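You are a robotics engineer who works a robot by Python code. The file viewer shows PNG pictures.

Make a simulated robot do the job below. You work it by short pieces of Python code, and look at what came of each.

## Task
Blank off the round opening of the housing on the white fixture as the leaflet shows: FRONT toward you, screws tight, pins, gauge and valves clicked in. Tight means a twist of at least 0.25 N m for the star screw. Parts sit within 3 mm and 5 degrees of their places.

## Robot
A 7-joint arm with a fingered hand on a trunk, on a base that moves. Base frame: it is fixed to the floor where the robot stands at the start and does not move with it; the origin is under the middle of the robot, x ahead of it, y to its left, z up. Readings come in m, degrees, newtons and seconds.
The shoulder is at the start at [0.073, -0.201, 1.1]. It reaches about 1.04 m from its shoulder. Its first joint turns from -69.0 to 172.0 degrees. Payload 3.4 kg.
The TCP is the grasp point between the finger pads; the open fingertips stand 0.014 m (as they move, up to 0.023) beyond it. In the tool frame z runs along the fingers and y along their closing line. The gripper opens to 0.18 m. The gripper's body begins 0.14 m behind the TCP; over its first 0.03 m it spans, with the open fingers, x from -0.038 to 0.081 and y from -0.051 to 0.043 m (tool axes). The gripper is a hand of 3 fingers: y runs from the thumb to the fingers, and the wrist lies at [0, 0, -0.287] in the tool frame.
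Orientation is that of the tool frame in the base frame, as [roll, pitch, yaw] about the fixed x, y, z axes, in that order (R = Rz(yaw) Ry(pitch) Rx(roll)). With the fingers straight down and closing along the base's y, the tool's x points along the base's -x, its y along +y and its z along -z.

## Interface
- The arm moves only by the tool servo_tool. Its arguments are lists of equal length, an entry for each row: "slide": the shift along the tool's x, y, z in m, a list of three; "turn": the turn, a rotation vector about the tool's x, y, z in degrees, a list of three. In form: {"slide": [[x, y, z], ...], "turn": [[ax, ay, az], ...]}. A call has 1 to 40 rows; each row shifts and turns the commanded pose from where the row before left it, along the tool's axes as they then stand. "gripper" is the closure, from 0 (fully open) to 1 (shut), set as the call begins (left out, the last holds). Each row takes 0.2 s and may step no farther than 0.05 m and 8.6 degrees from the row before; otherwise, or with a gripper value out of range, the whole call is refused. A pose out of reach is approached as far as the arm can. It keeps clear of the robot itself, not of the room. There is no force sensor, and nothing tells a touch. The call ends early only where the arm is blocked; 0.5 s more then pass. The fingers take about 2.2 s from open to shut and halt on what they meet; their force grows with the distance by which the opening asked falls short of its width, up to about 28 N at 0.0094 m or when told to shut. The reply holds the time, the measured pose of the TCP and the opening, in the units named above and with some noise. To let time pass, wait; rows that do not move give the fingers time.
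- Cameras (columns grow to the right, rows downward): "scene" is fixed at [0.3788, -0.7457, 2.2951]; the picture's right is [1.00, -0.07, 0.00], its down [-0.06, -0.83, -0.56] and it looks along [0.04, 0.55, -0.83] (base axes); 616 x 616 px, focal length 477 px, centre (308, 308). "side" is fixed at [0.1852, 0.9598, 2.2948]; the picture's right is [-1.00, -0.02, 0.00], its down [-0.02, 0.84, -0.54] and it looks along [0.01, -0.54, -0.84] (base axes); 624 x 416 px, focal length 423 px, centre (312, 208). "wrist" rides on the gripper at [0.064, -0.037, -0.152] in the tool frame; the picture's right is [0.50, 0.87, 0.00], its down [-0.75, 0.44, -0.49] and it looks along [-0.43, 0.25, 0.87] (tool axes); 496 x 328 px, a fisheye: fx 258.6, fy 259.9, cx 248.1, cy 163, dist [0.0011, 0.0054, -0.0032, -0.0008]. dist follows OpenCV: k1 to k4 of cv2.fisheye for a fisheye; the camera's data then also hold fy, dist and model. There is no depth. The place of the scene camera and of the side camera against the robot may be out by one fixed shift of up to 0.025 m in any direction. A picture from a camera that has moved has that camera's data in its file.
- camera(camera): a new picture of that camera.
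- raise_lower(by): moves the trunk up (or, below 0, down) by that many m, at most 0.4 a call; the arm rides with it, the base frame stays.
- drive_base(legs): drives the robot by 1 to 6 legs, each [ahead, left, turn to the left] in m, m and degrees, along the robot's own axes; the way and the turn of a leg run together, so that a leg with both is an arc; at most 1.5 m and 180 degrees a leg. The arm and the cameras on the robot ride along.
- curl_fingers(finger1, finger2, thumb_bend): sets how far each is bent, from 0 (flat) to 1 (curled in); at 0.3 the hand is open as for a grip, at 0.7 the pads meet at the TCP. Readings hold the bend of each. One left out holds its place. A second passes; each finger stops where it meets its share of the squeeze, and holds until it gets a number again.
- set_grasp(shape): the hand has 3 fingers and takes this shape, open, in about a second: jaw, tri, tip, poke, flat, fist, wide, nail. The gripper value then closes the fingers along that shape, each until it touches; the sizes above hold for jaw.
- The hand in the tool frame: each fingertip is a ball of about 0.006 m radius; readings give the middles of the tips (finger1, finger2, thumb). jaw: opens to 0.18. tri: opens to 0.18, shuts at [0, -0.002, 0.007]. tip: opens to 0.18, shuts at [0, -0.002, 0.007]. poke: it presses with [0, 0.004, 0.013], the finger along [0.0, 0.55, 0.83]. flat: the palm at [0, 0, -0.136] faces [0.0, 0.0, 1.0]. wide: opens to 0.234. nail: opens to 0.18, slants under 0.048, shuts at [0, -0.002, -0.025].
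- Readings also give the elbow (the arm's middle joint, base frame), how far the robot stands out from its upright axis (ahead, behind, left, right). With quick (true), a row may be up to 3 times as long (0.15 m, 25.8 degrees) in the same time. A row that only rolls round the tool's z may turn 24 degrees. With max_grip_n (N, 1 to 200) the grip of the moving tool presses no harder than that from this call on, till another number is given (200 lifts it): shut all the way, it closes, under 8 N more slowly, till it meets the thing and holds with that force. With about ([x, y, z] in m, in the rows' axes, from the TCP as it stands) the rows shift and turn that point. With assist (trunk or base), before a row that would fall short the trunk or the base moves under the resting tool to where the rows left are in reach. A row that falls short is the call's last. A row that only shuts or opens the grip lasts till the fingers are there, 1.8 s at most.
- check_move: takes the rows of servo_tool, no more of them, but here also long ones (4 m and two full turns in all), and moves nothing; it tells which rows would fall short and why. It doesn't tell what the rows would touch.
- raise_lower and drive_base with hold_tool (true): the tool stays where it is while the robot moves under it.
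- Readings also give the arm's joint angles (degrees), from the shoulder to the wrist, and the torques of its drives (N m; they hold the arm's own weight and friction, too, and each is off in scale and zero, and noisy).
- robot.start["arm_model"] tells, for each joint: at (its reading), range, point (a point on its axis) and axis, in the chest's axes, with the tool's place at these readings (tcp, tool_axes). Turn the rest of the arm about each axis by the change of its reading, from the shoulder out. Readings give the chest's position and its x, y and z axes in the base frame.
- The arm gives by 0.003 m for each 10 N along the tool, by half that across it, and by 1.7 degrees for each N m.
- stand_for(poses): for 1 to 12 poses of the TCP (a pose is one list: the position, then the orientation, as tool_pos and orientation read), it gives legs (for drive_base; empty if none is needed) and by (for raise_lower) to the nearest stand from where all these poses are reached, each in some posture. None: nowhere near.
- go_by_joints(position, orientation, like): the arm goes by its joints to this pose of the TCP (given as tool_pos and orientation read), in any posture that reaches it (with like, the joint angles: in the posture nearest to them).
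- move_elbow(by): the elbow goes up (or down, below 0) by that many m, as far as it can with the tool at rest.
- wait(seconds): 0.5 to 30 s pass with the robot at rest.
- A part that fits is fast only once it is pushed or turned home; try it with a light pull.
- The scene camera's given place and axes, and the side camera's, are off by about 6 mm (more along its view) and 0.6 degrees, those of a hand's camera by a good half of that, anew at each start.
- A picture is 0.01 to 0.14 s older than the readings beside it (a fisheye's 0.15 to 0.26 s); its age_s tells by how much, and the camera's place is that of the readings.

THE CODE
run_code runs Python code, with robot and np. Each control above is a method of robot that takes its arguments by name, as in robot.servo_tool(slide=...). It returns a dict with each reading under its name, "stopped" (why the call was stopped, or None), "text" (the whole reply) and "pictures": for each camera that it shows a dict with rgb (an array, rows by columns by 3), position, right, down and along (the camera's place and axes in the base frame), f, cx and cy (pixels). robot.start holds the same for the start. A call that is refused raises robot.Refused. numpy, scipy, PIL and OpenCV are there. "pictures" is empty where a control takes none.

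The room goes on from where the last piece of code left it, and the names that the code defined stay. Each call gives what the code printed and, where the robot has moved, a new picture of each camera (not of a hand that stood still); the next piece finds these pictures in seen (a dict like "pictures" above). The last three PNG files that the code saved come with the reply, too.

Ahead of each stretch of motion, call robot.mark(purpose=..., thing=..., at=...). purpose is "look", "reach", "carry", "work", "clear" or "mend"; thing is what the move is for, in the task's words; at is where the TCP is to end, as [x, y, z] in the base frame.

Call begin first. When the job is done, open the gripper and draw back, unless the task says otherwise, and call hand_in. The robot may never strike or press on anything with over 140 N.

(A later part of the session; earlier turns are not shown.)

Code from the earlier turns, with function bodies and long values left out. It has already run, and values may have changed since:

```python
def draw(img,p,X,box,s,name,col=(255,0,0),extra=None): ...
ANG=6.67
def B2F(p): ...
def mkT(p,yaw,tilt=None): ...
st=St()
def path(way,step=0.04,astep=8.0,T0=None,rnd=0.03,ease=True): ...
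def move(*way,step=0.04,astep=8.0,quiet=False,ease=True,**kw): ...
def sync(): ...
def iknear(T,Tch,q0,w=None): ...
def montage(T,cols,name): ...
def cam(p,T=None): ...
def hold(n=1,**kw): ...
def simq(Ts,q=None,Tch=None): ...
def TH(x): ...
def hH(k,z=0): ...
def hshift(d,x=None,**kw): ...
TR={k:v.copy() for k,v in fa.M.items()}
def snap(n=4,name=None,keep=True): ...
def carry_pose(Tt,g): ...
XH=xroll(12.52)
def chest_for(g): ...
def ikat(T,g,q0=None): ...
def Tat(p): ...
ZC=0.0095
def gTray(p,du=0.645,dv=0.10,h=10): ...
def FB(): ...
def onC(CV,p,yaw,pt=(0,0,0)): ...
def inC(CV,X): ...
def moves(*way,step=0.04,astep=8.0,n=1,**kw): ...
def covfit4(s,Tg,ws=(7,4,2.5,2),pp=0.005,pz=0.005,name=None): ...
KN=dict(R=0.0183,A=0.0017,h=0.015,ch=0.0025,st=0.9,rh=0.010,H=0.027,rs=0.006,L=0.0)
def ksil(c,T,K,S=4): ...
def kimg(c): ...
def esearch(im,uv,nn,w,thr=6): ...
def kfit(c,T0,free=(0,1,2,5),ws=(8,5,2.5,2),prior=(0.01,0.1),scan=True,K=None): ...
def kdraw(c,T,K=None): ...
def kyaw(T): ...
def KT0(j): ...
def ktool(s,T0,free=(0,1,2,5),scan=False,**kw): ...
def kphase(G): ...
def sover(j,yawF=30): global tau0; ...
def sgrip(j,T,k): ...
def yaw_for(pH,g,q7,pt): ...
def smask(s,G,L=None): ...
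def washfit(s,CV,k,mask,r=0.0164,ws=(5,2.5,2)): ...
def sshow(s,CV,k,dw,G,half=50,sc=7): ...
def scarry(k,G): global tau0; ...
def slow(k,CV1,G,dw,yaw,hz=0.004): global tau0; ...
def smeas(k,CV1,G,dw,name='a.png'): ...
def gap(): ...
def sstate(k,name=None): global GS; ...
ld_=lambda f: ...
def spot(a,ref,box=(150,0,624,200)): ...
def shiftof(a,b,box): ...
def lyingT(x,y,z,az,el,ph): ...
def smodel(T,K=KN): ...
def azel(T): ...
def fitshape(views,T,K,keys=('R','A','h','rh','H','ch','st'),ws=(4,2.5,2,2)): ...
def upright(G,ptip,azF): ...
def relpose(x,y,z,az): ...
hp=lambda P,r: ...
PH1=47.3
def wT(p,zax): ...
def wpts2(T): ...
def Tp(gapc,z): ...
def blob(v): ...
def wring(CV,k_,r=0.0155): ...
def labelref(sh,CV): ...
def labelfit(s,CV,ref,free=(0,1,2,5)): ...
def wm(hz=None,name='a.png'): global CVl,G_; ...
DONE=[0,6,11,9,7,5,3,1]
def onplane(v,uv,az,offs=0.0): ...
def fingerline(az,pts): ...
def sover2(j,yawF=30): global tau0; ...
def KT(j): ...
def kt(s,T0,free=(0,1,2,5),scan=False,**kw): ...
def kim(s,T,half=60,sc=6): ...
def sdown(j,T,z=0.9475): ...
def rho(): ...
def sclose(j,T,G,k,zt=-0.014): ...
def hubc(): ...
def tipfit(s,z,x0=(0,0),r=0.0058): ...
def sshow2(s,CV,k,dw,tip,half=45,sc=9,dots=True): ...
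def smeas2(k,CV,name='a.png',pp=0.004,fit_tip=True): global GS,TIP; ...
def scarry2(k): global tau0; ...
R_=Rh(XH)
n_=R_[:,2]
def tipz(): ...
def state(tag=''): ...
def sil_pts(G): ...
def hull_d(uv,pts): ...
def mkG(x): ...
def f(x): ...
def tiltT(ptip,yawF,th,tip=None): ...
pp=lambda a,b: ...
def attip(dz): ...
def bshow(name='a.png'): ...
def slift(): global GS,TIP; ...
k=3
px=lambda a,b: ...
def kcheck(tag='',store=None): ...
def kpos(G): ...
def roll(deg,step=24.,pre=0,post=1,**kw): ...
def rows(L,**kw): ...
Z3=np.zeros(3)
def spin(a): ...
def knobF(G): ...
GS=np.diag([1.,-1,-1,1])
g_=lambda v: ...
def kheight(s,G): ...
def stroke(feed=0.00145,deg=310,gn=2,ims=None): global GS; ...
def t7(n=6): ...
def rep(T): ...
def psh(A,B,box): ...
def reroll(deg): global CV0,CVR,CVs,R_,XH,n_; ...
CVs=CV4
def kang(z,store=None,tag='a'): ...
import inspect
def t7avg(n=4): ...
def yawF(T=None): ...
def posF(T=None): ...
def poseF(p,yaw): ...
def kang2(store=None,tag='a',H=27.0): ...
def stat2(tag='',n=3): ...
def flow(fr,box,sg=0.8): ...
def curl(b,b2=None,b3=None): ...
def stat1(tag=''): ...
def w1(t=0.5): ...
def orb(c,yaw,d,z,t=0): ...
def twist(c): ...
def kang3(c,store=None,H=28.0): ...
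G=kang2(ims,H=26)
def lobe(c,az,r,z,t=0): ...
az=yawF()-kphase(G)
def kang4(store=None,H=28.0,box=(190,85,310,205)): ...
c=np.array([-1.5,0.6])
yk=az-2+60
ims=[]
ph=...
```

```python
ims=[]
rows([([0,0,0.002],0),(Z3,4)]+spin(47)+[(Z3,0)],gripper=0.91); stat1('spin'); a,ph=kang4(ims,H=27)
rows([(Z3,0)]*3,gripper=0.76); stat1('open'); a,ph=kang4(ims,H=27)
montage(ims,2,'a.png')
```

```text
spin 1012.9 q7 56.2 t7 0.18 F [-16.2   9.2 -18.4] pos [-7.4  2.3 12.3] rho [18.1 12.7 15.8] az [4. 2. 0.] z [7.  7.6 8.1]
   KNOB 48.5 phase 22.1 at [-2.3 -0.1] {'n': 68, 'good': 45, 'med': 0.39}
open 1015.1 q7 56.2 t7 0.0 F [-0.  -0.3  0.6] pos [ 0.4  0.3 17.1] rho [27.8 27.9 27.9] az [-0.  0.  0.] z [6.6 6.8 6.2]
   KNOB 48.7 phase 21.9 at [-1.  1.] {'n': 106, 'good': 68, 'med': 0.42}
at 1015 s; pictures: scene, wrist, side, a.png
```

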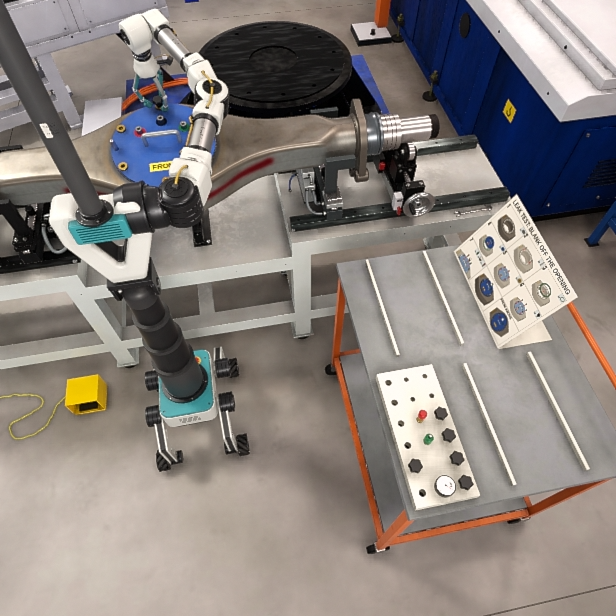

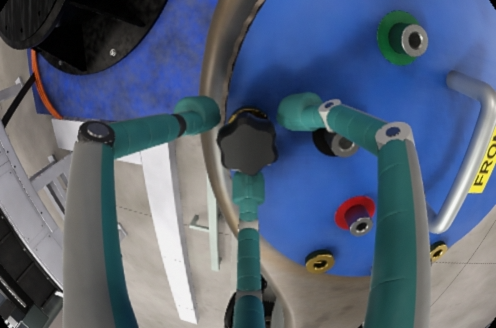

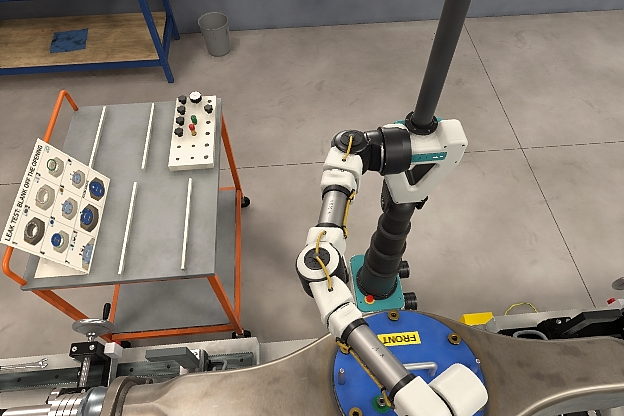

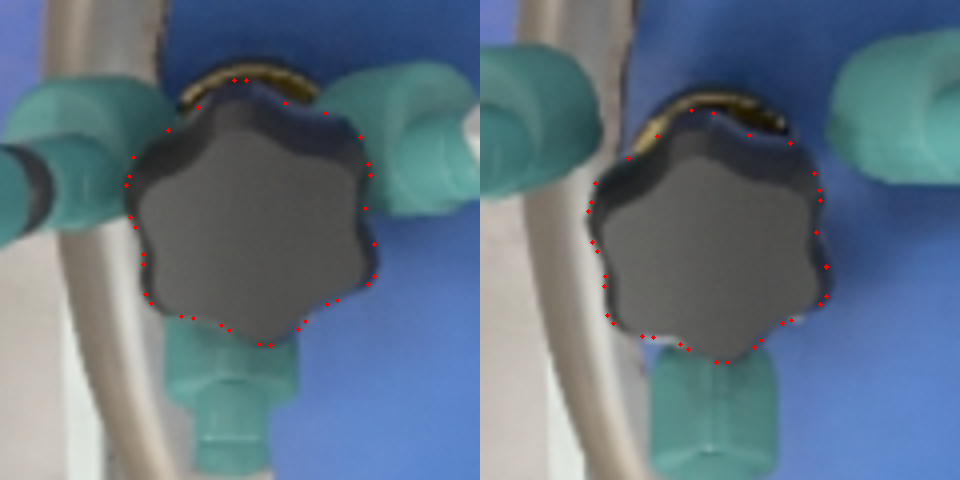

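```python
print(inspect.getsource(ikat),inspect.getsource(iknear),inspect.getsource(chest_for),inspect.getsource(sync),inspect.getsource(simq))
print({k_:np.round(B2F(v[:2]),4).tolist() for k_,v in TR.items()},DONE)
for j in (3,4,5,6,'1b'):
    p=TR['s%s'%j]; g=gTray(p)
    for y in ((30,150,270) if j!='1b' else (PH1-ANG,PH1-ANG+60,PH1-ANG+120,PH1-ANG+180,PH1-ANG+240,PH1-ANG+300)):
        q,e=iknear(mkT([p[0],p[1],0.948],y+ANG),chest_for(g),[95,30,-88,66,-94,88,0]); print(j,round(y),np.round(q),np.round(e,4))
for r in st.log:
    if 640<r['time_s']<686: print(r['time_s'],r['joint angles'],r['tool_pos'],r['grip_width'])
```

```text
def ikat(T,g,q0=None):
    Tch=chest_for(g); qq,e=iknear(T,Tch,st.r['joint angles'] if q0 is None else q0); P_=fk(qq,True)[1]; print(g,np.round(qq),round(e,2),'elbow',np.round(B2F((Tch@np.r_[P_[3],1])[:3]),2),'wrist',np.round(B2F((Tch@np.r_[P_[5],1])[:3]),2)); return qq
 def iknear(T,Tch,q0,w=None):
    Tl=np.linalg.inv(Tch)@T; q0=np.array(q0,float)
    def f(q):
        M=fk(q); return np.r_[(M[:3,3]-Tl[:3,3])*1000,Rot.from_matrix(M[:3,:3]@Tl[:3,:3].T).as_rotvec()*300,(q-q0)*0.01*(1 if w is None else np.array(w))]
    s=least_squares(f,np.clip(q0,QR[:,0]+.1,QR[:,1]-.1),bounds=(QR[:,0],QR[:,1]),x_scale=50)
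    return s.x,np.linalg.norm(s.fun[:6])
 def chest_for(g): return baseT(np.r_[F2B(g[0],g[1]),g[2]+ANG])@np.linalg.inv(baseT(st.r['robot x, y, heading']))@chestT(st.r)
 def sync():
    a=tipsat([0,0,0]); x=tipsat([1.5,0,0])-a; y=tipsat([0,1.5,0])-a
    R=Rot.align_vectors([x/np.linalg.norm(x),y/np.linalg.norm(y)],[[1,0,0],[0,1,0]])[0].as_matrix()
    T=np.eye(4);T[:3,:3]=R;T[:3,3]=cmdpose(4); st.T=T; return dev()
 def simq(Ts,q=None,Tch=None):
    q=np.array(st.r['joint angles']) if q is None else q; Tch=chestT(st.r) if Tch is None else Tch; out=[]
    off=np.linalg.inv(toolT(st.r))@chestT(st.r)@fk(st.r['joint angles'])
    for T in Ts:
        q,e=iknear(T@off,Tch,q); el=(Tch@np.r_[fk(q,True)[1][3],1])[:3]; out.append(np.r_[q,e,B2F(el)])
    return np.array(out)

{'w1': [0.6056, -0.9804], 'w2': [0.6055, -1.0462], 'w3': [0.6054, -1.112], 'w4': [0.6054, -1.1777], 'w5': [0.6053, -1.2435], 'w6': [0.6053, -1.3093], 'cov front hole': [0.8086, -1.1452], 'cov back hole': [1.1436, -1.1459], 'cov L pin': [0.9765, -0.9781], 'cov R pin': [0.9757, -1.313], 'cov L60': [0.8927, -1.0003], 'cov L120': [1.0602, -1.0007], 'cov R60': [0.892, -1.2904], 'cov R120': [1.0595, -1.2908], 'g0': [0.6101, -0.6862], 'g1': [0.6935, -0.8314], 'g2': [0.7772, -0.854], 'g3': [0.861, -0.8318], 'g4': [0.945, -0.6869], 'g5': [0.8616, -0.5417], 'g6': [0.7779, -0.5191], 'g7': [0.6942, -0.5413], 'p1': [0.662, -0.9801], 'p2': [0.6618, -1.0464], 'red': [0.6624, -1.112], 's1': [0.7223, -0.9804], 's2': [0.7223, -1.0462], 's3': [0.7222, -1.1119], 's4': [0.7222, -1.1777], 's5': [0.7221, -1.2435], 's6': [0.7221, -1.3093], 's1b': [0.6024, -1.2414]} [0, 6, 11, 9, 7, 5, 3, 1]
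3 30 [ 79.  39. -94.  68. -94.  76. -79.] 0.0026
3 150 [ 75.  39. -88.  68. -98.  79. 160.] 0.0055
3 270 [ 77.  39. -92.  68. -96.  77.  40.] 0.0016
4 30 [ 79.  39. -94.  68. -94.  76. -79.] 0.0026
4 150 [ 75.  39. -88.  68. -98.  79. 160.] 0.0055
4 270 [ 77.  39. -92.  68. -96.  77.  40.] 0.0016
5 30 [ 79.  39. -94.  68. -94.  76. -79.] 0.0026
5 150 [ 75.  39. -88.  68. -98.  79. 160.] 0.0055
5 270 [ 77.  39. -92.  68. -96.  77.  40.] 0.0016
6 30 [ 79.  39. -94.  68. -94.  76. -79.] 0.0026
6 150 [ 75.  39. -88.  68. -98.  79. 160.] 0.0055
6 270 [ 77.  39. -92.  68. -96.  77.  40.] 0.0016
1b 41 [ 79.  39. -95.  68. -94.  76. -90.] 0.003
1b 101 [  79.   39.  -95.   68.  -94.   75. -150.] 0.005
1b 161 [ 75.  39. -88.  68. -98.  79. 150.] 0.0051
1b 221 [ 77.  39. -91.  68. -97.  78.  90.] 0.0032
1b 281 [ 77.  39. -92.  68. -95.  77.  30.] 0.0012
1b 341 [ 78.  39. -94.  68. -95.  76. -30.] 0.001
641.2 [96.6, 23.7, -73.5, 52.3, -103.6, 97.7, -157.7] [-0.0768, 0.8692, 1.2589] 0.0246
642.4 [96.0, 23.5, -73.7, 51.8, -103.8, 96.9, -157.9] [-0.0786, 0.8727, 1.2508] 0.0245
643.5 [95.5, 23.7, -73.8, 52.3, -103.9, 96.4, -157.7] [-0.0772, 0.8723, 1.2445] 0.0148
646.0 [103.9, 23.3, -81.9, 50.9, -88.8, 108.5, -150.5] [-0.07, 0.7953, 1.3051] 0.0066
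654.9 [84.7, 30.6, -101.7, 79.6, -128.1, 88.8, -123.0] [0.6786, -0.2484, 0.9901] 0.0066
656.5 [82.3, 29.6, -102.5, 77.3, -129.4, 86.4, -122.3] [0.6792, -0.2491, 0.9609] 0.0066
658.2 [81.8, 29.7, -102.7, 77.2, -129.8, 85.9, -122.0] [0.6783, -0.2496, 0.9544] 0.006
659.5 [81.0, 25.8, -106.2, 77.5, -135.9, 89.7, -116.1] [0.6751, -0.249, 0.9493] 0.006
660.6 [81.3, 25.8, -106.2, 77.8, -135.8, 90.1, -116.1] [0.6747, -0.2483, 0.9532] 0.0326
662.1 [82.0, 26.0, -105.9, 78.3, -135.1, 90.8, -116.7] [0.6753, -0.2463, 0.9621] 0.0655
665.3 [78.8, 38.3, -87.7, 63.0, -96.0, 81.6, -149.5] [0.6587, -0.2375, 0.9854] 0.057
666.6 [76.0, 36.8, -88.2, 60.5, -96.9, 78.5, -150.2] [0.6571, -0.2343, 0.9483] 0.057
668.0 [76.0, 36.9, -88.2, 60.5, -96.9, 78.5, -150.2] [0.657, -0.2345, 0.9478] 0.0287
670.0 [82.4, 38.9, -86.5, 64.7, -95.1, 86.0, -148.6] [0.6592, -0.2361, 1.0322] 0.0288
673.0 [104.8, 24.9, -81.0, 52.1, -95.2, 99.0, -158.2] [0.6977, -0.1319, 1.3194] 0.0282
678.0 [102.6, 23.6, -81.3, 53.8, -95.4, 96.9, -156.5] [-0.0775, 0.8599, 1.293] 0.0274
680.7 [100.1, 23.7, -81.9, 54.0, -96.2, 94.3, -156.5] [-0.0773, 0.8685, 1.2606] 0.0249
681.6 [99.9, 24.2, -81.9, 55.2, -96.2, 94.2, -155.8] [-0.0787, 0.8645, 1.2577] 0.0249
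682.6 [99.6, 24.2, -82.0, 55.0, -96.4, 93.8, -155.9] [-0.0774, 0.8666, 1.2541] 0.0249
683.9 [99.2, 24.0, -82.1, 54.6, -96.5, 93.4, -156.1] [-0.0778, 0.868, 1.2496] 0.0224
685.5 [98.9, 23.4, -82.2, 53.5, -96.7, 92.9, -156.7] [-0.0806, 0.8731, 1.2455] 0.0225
at 1015 s; pictures: none, as the robot has not moved
```

```python
TIGHT={3:48.6}
def leave(p,yawF,z=1.35,grip=0.69,g=None):
    g=gTray(p) if g is None else g; T1=st.T.copy(); T1[:3,3]+=n_*0.06; Tc=carry_pose(mkT([p[0],p[1],z],yawF+ANG),g)
    q=simq(path([T1,Tc])); print('q7',q[0,6].round(),q[-1,6].round(),'err',q[:,7].max().round(2),'end',Tc[:3,3].round(3))
    if q[:,7].max()>1 or abs(q[:,6]).max()>168: return False
    robot.mark(purpose='clear',thing='star screw',at=[round(float(x),3) for x in Tc[:3,3]]); move(T1,Tc,gripper=grip,max_grip_n=200,quiet=True); return True
if leave(TR['s3'],30): T,G=sover2(3,30)
```

```text
q7 56.0 -83.0 err 0.0 end [0.021 0.769 1.35 ]
base F [ 0.087  -1.0143] 11.83 None
knob vs map [-0.5 -3.8 -1.8] in tool [-2.9  1.9 23.8] phase 0.1 {'n': 128, 'good': 118, 'med': 0.18} [85.6, 41.2, -100.5, 73.2, -89.6, 76.4, -76.0]
at 1027 s; pictures: scene, wrist, side, a.png
```

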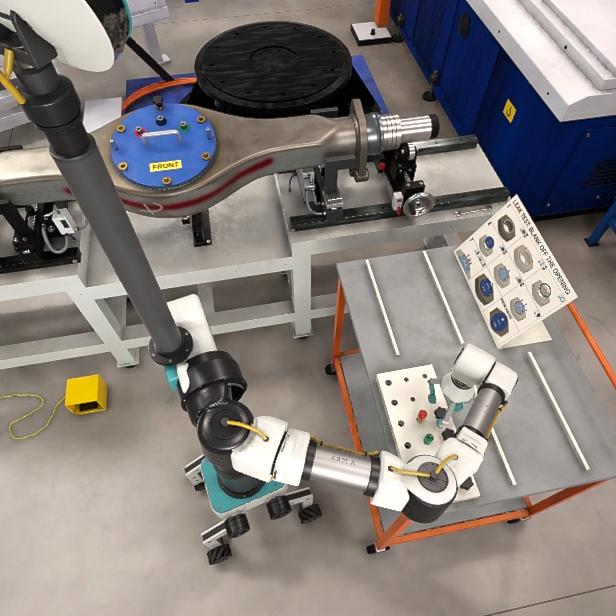

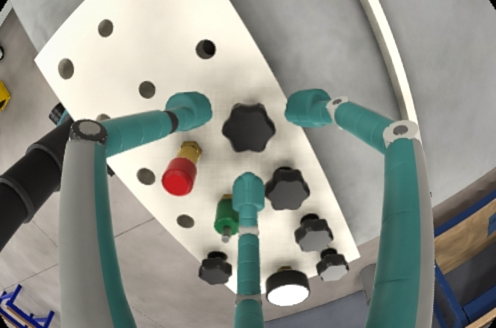

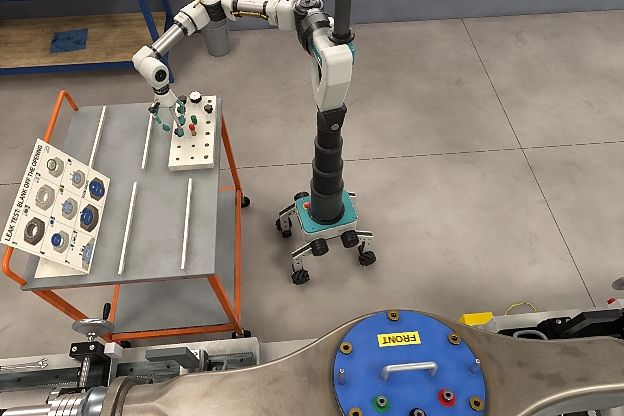

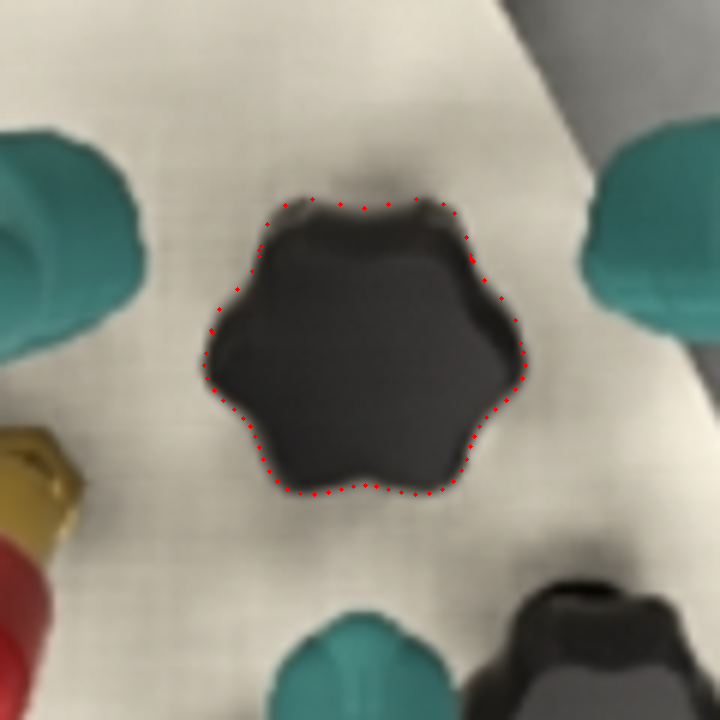

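```python
T,G=sdown(3,T,z=0.9468)
if np.hypot(*G[:2,3])<0.0035 and -0.0165<G[2,3]<-0.010 and abs(FB()[2])<4:
    hold(3,gripper=0.88,max_grip_n=8,quiet=True); print(rho(),FB().round(1),st.r['grip_width'])
    robot.mark(purpose='carry',thing='star screw',at=[round(float(x),3) for x in (TH(XH)@np.r_[hH(9,0.065),1])[:3]])
    slift()
```

```text
at: in tool [  1.5   0.  -13. ] -0.0 {'n': 111, 'good': 94, 'med': 0.24} [ 0.5 -0.3  0.6] [-0.28  0.77  0.4 ] [[0.0294, 0.017, 0.0069], [-0.029, 0.0169, 0.0069], [0.0, -0.0346, 0.0074]]
[17.1 15.6 17.6] [ 0.5  1.3 -1.8] 0.0261
lifted 0.025 [17.1 15.6 17.4] [ 0.5  0.5 -2.2]
knob [  0.7   1.5 -17.5] -2.6 {'n': 58, 'good': 43, 'med': 0.27} tip [ 0.2  0.5 37.5] 8.3 hub [ 0.9 -0.7]
at 1032 s; pictures: scene, wrist, side, a.png
```

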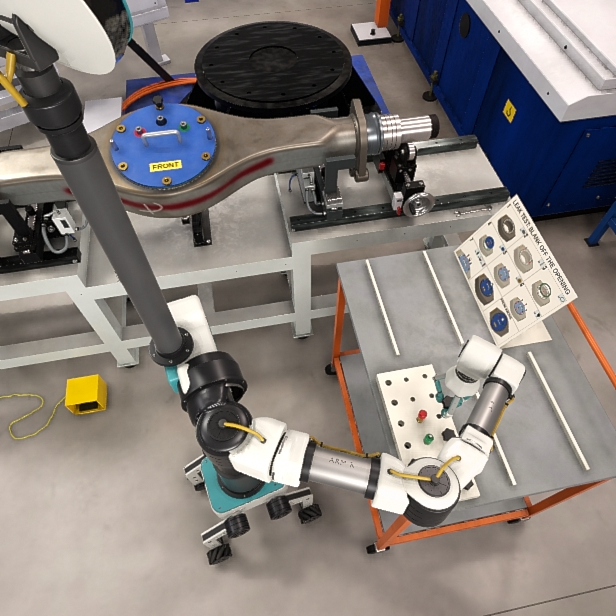

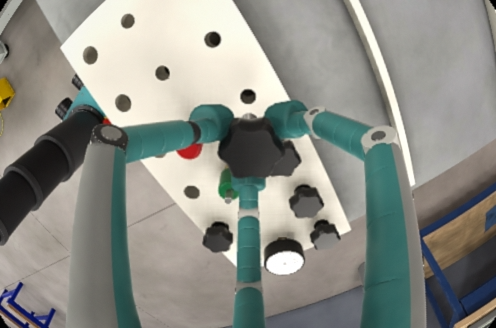

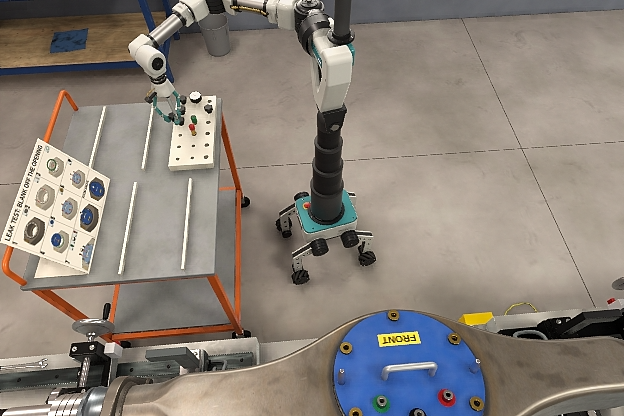

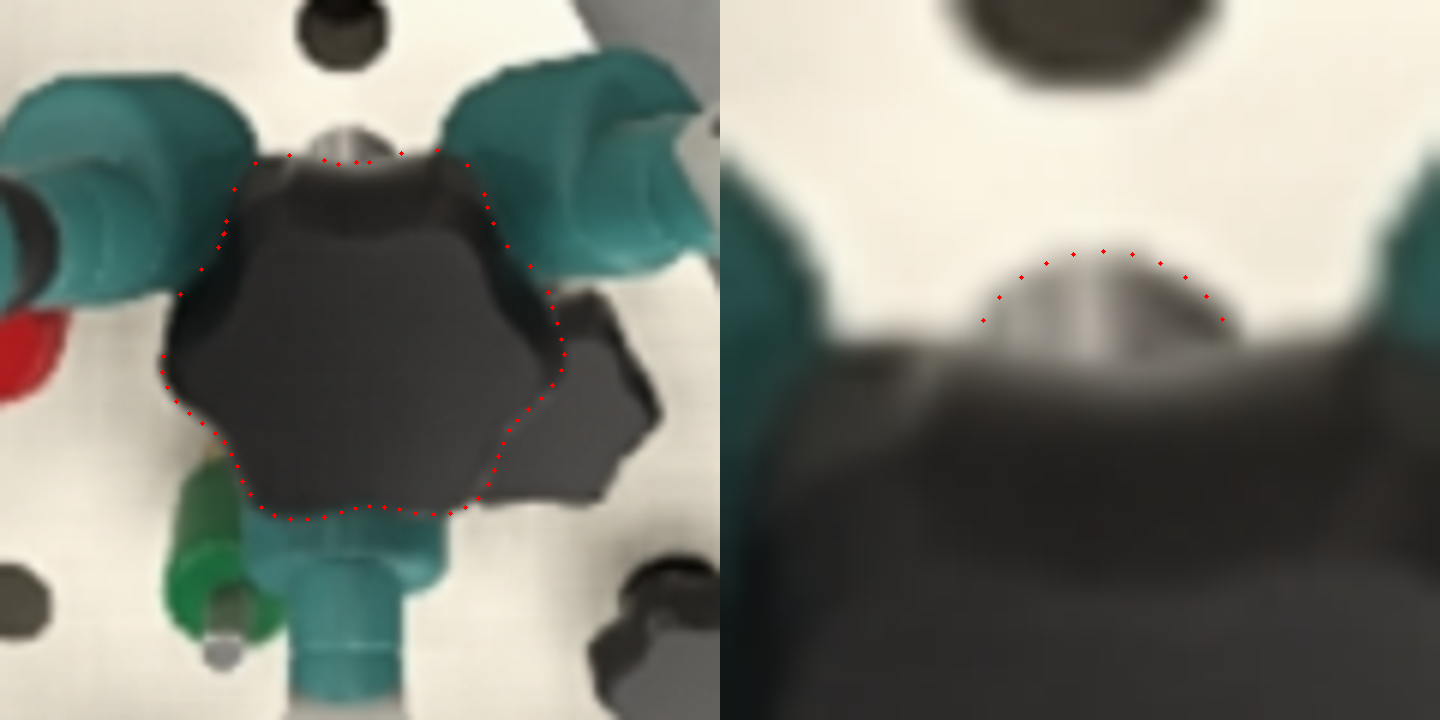

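```python
s=st.views[-1]; T,G=kt(s,s['T']@GS); print(np.round(G[:3,3]*1000,1),kfit.info)
if -0.0185<G[2,3]<-0.011:
    GS=G; TIP=tipfit(s,G[2,3]+0.055,(0,0)); print(TIP*1000,tipfit.sc)
k=9; out=scarry2(9)
if out: yaw,CV1,dw,e,tp=out
```

```text
[  0.3   1.7 -16.8] {'n': 61, 'good': 37, 'med': 0.33}
[ 0.      0.7    38.2013] 8.3
yaw 196.5
[17.3 15.5 17.4] [108.9, 32.8, -90.6, 70.3, -86.6, 94.5, -156.9]
base F [-0.1176 -0.8702] 91.03 None
[102.4, 32.7, -92.0, 72.3, -89.8, 88.1, -156.3]
  cover [-0.9  1.1  0.1] turn 0.1 n [180] med 0.14
  knob [ -0.5   3.  -21.7] tip [-3.3  0.6 38.2] 6.5 rho [15.  15.5 14.4] | washer vs model [-1.1  0.5  0. ] {'n': 45, 'r': 16.35, 'med': 0.06} | tip-bore by rim [ 1.   0.7 39.9] by washer [ 2.2  0.2 39.9]
at 1043 s; pictures: scene, wrist, side, a.png
```

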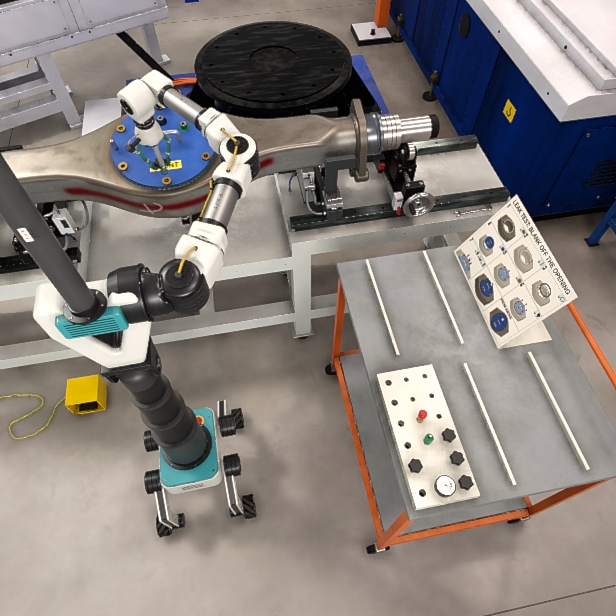

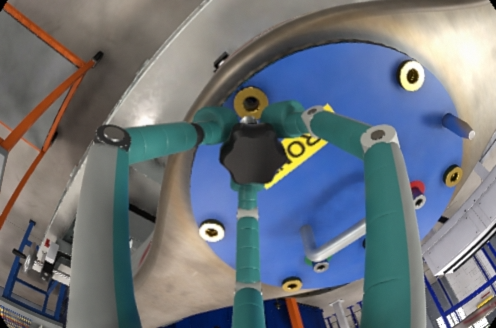

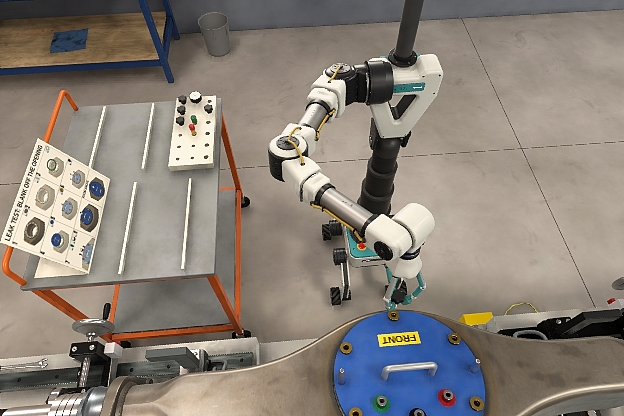

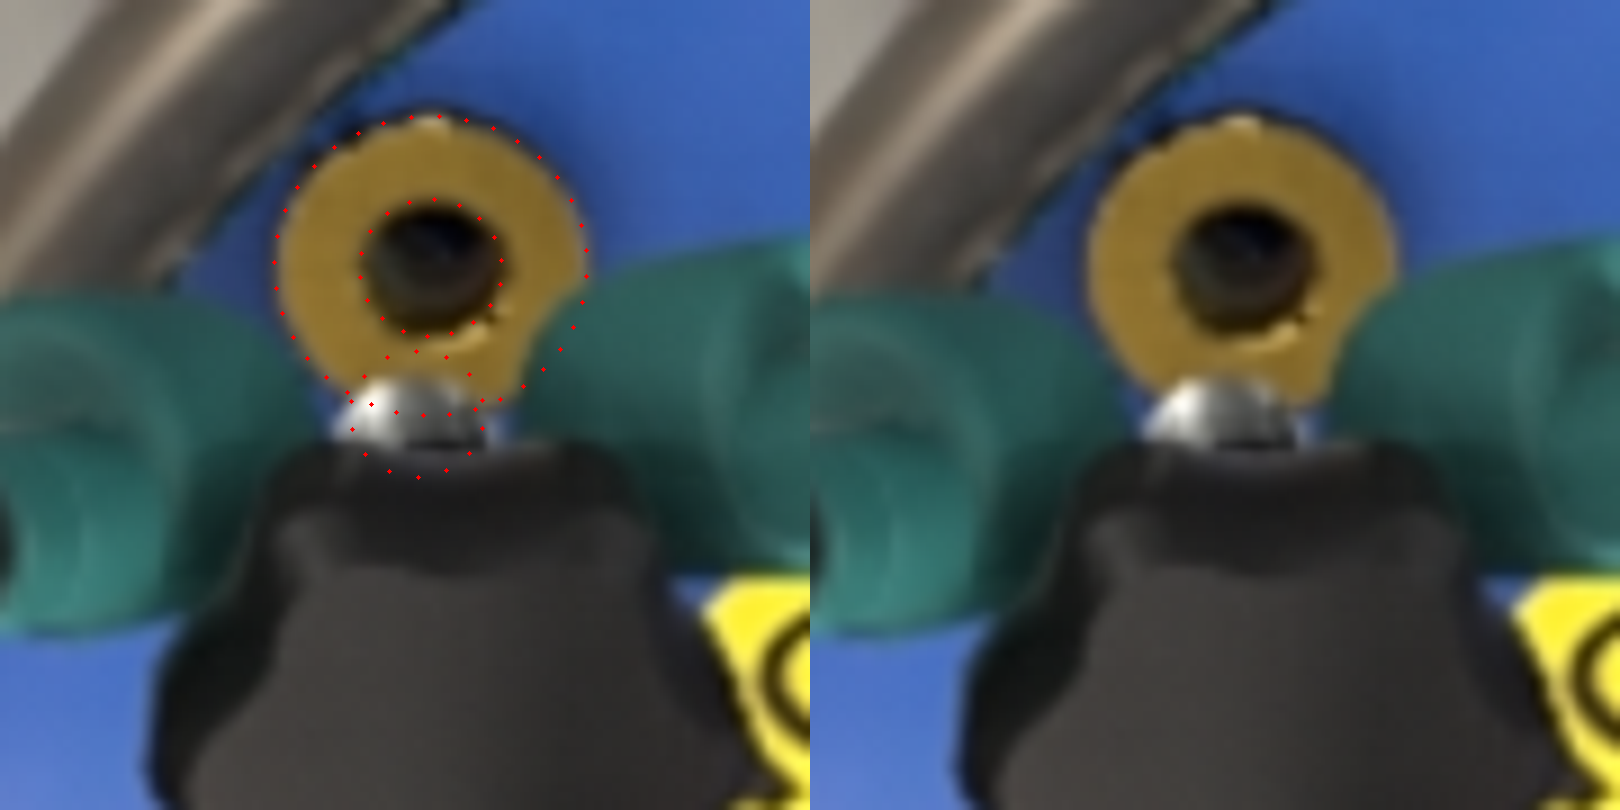

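```python
def smeas3(CV,name='a.png'):
    "knob, tip and washer; gives the tip's and the knob's offsets from the washer's middle (flange axes, m)"
    global GS,TIP,CVs,dw
    s=snap(3,'s meas'); covfit4.skip=DONE; CV=covfit4(s,CV,pp=0.003,pz=0.0003); T,G=kt(s,s['T']@GS); GS=G
    tp=tipfit(s,G[2,3]+0.055,TIP[:2]); TIP=tp; d2=washfit(s,CV,k,smask(s,GS))
    if d2 is not None and washfit.info['n']>=15: dw=d2
    CVs=CV; e=inC(CV,(s['T']@np.r_[TIP,1])[:3])-hH(k,0.008)-dw; eK=inC(CV,T[:3,3])-hH(k,0.008)-dw
    print('  knob',np.round(G[:3,3]*1000,1),round(kphase(G),1),kfit.info,'tip',np.round(tp*1000,1),tipfit.sc,'rho',rho(),'| washer',np.round(dw*1000,1),washfit.info,'| tip off',np.round(e*1000,1),'knob off',np.round(eK*1000,1))
    montage([sshow2(s,CV,k,dw,TIP),sshow2(s,CV,k,dw,TIP,dots=False)],2,name); return e,eK
CVs=CV1
moves(onC(CV1,hH(k,0.008+0.012)+dw,yaw,[-0.001,0,0.039]),step=0.014,n=4,max_grip_n=2); state('hover')
e,eK=smeas3(CV1)
```

```text
hover tip z 12.8 rho [17.  16.6 15.6] F [-0.5 -0.4 -1.3] t7 0.04 dev [ 0.4 -1.6  0.1] q7 -156.2
  cover [-1.6  0.8  0.3] turn 0.1 n [181] med 0.16
  knob [ -0.4   2.2 -19.7] 2.3 {'n': 80, 'good': 68, 'med': 0.16} tip [-0.4  2.9 35.3] 7.4 rho [17.  16.6 15.6] | washer [-1.1  0.2  0. ] {'n': 30, 'r': 16.33, 'med': 0.06} | tip off [-1.7  3.5 15.5] knob off [-1.5  3.1 70.5]
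at 1044 s; pictures: scene, wrist, side, a.png
```

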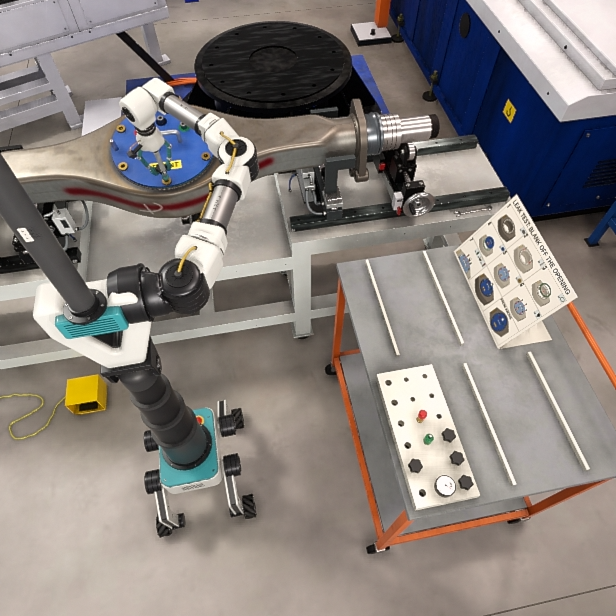

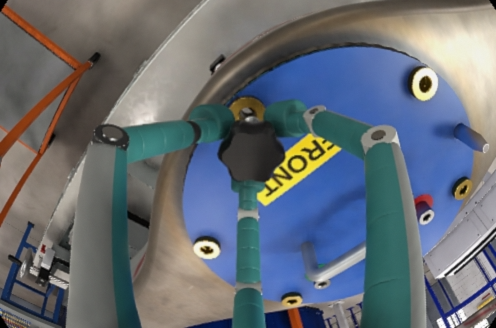

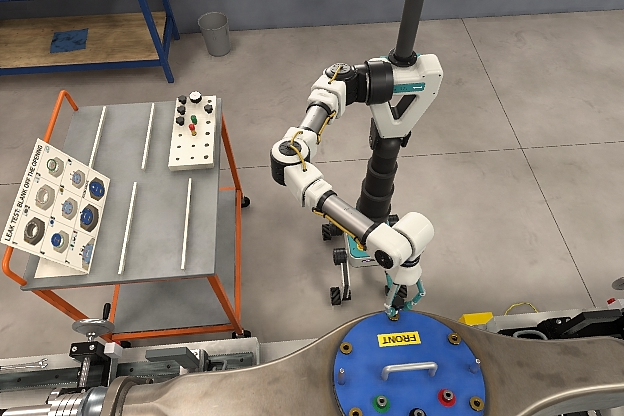

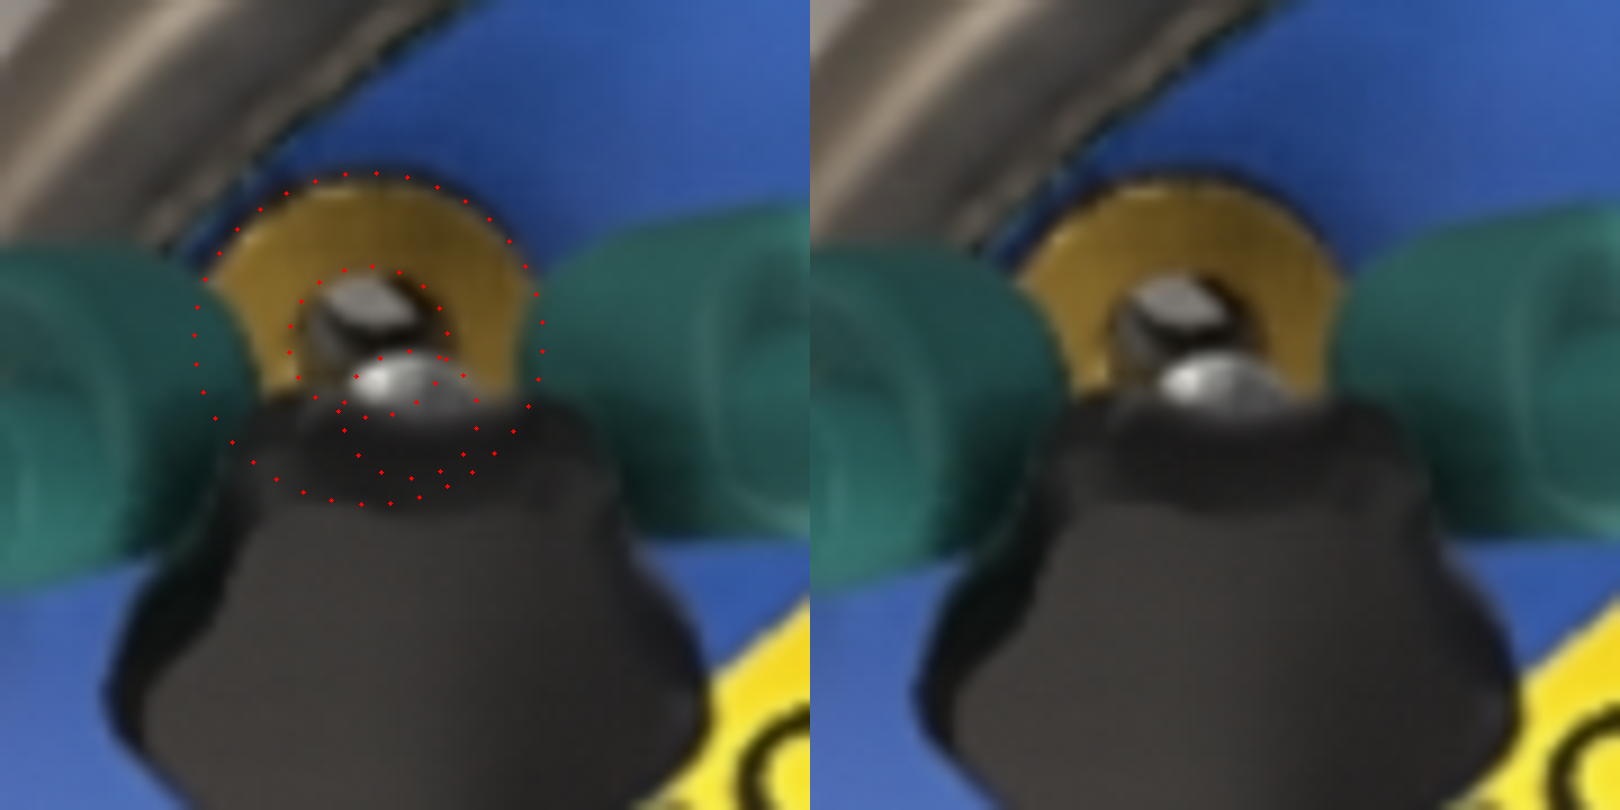

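```python
hshift([-e[0],-e[1],0.0045-e[2]],step=0.008,quiet=True); hold(3,quiet=True); state('4mm')
e,eK=smeas3(CVs)
```

```text
4mm tip z 4.5 rho [17.  16.6 15.6] F [-0.3 -0.3 -0.6] t7 0.01 dev [ 0.9  0.9 -0.7] q7 -156.2
  cover [-3.3  0.6  0.5] turn 0.1 n [179] med 0.17
  knob [ -0.3   2.6 -20. ] 3.0 {'n': 80, 'good': 67, 'med': 0.13} tip [-0.7  2.8 35. ] 6.5 rho [17.  16.6 15.6] | washer [-1.   0.2  0. ] {'n': 25, 'r': 16.42, 'med': 0.12} | tip off [0.  1.6 4.6] knob off [-0.2  1.6 59.6]
at 1046 s; pictures: scene, wrist, side, a.png
```

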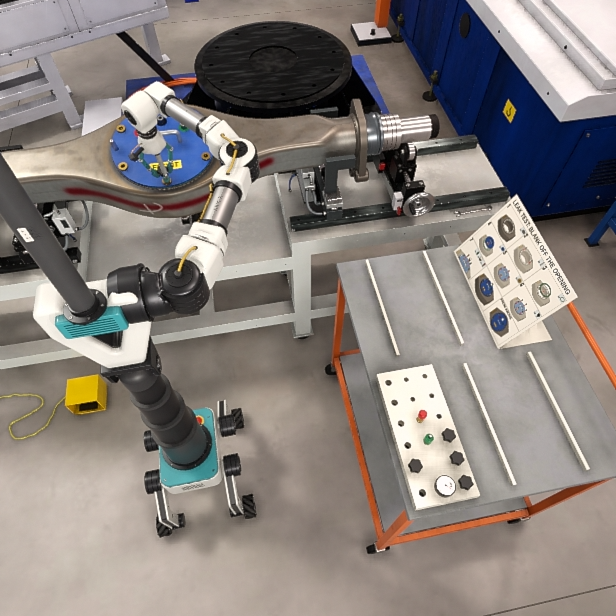

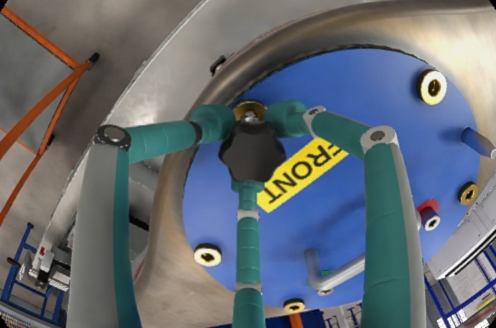

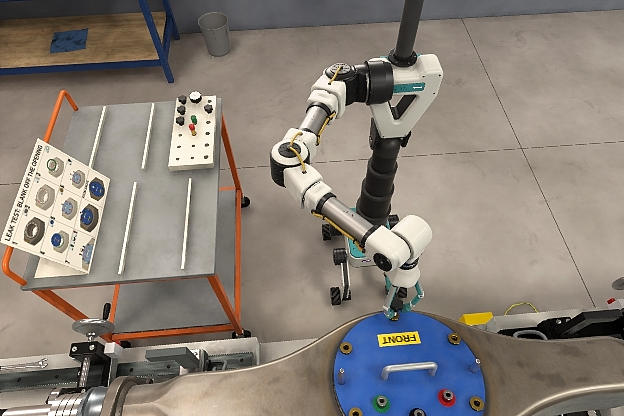

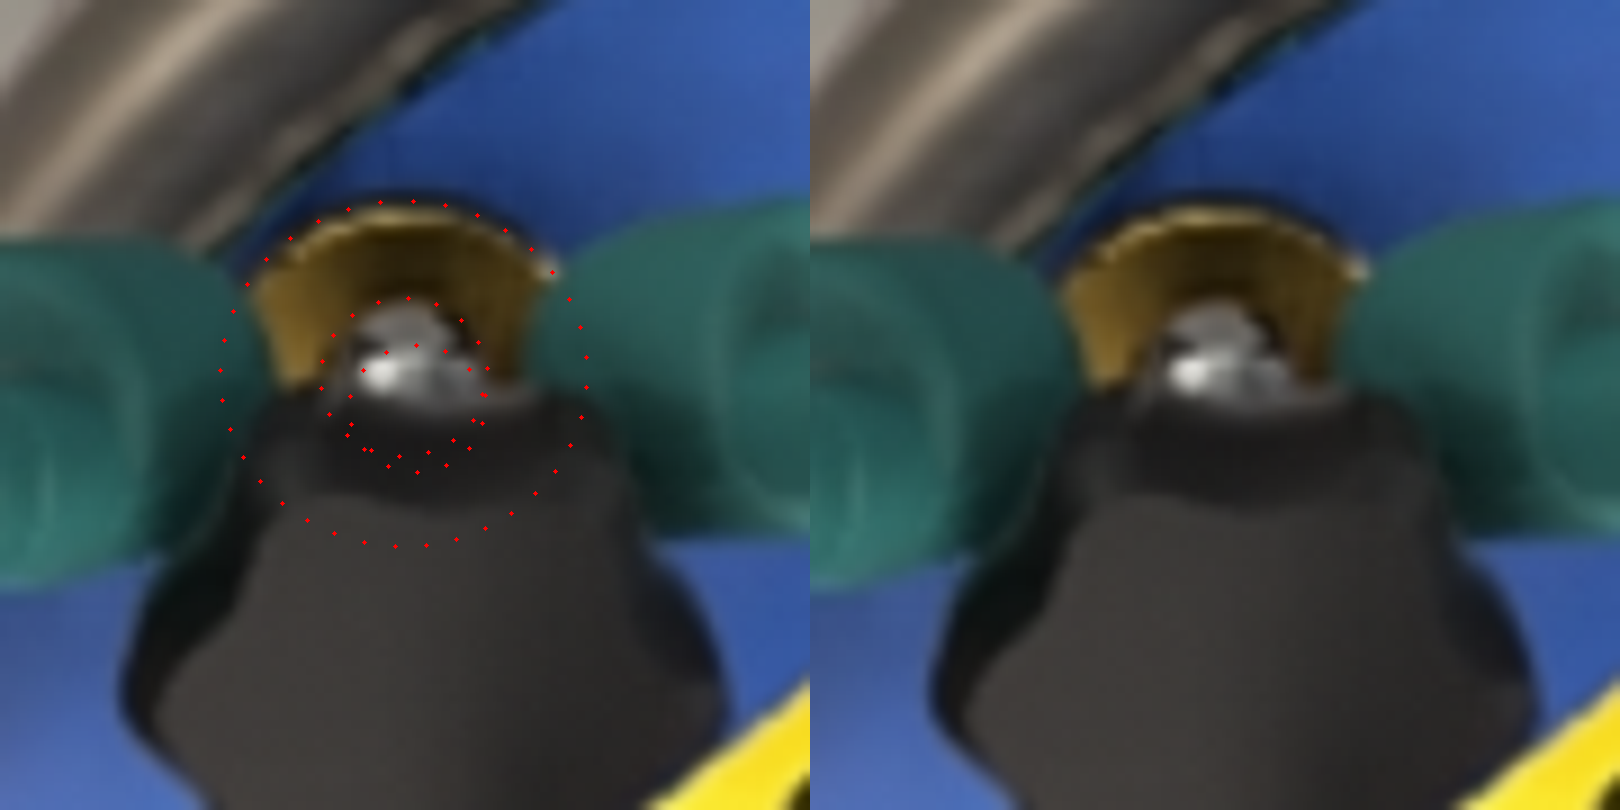

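```python
ims=[]
rows([([0,-0.0012,-0.002],0),([0,0,-0.0025],0),([0,0,-0.0025],0),(Z3,0),(Z3,0)]); state('in'); G=kcheck('in',ims)
montage(ims,1,'a.png')
```

```text
in tip z -2.4 rho [15.7 15.4 15.6] F [-0.3  0.1 -0.9] t7 0.01 dev [ 1.   0.7 -0.6] q7 -155.9
   knob [  2.8   2.7 -27.4] 9.8 {'n': 63, 'good': 29, 'med': 0.6} w 0.0219
at 1048 s; pictures: scene, wrist, side, a.png
```

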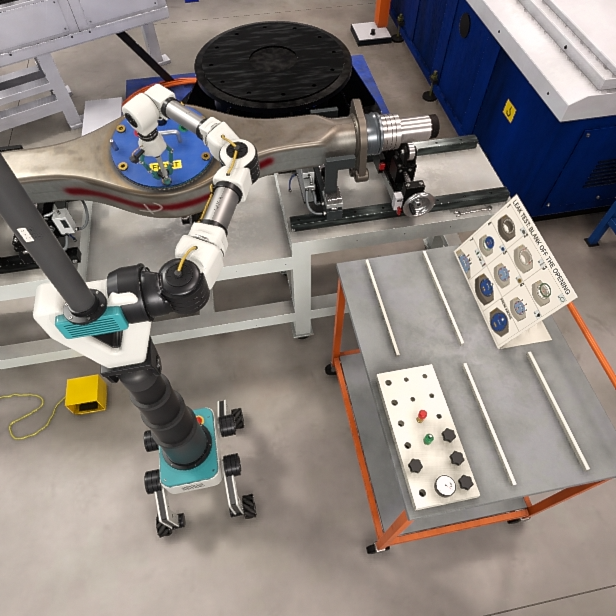

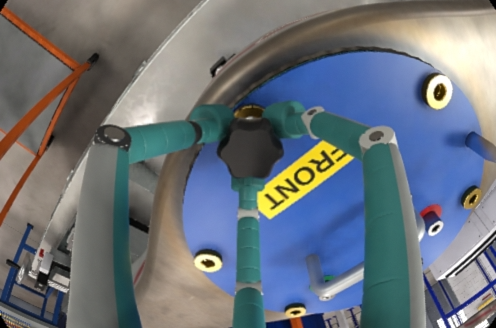

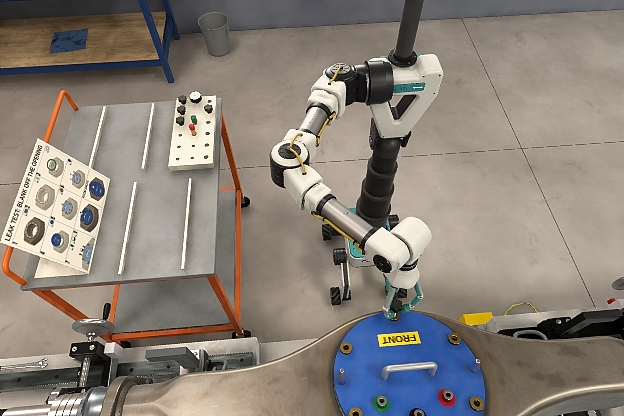

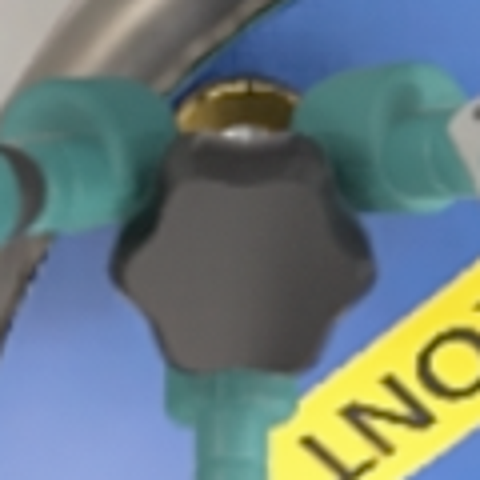

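```python
def kc(store=None,z0=-0.016):
    s=snap(1,'kc'); G0=GS.copy(); G0[:3,3]=[0,0.001,z0]; T,G=kt(s,s['T']@G0,scan=True)
    if T is None: print('   no fit'); return None
    eK=inC(CVs,T[:3,3])-hH(k,0.008)-dw
    print('   knob',np.round(G[:3,3]*1000,1),round(kphase(G),1),kfit.info,'off',np.round(eK*1000,1),'rho',rho())
    I=np.clip((s['rgb']/255.)**0.7*255,0,255).astype(np.uint8); im=draw(I,cam(s),kdraw(cam(s),T,KN)[::2],(190,85,310,205),4,None)
    if store is not None: store.append(im)
    kc.e=eK; return G
ims=[]; G=kc(ims); w1(); G=kc(ims); state(); montage(ims,2,'a.png')
```

```text
knob [ -0.8   1.2 -15.5] 1.8 {'n': 71, 'good': 58, 'med': 0.13} off [ 0.6 -0.8 48.1] rho [15.7 15.4 15.6]
   knob [ -0.7   1.3 -15.4] 1.8 {'n': 71, 'good': 60, 'med': 0.16} off [ 0.5 -0.7 48. ] rho [15.9 16.2 14.6]
 tip z -2.4 rho [15.9 16.2 14.6] F [-0.1 -0.2 -0.9] t7 0.01 dev [ 0.9  0.5 -0.5] q7 -155.9
at 1051 s; pictures: scene, wrist, side, a.png
```

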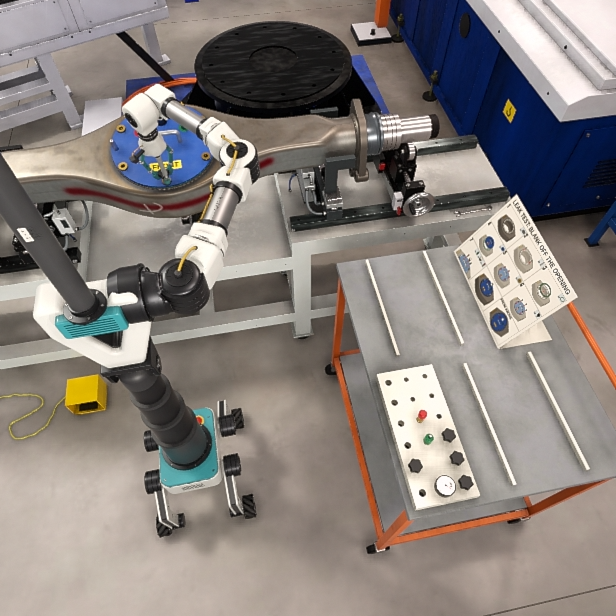

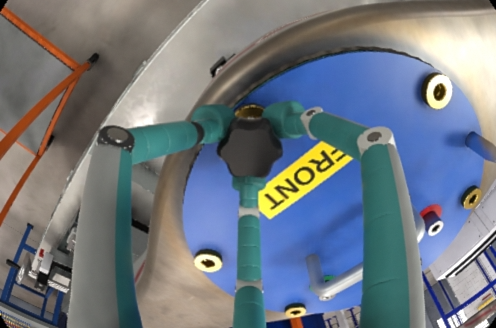

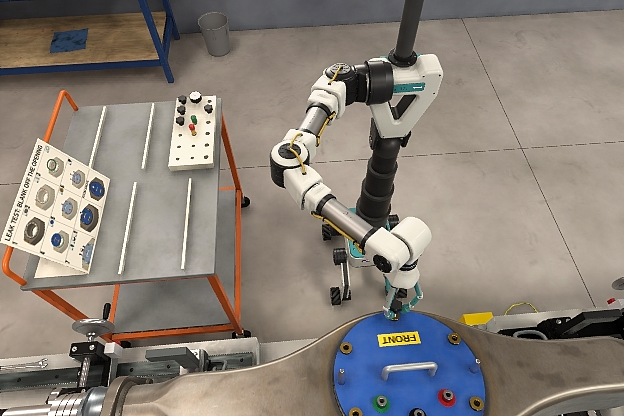

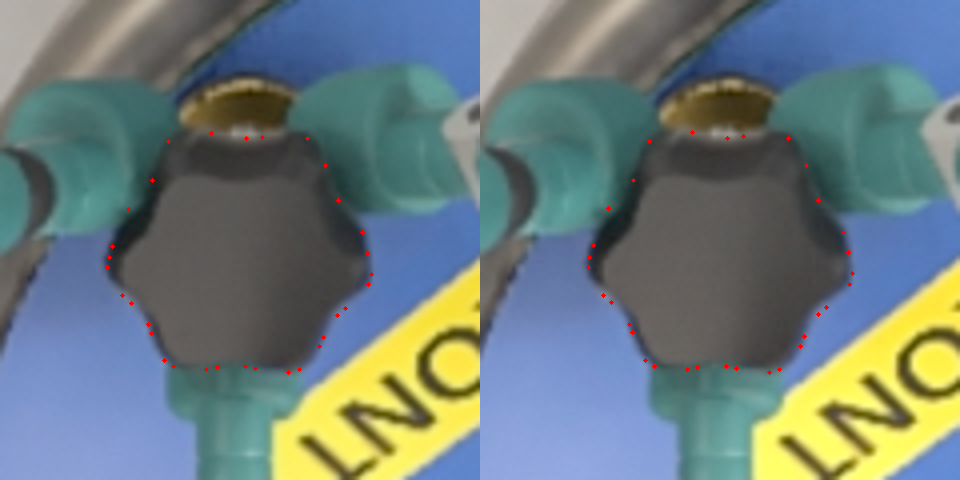

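```python
ims=[]
rows([([-0.0003,0.0004,-0.0035],0),([0,0,-0.0035],0),(Z3,0),(Z3,0)]); stat1('down'); G=kc(ims)
if G is not None and G[2,3]>-0.0175:
    rows([([0,0,-0.0025],0),([0,0,-0.0025],0),(Z3,0),(Z3,0)]); stat1('down'); G=kc(ims)
montage(ims,2,'a.png')
```

```text
down 1052.1 q7 -155.9 t7 0.04 F [-0.   0.3 -0.7] pos [-2.7 -5.9 25.3] rho [16.9 15.6 15.9] az [-3.  1. -1.] z [7.3 6.2 6.9]
   knob [  0.5   1.1 -17.9] -0.1 {'n': 72, 'good': 52, 'med': 0.24} off [-0.8 -0.9 43.5] rho [16.9 15.6 15.9]
at 1052 s; pictures: scene, wrist, side, a.png
```

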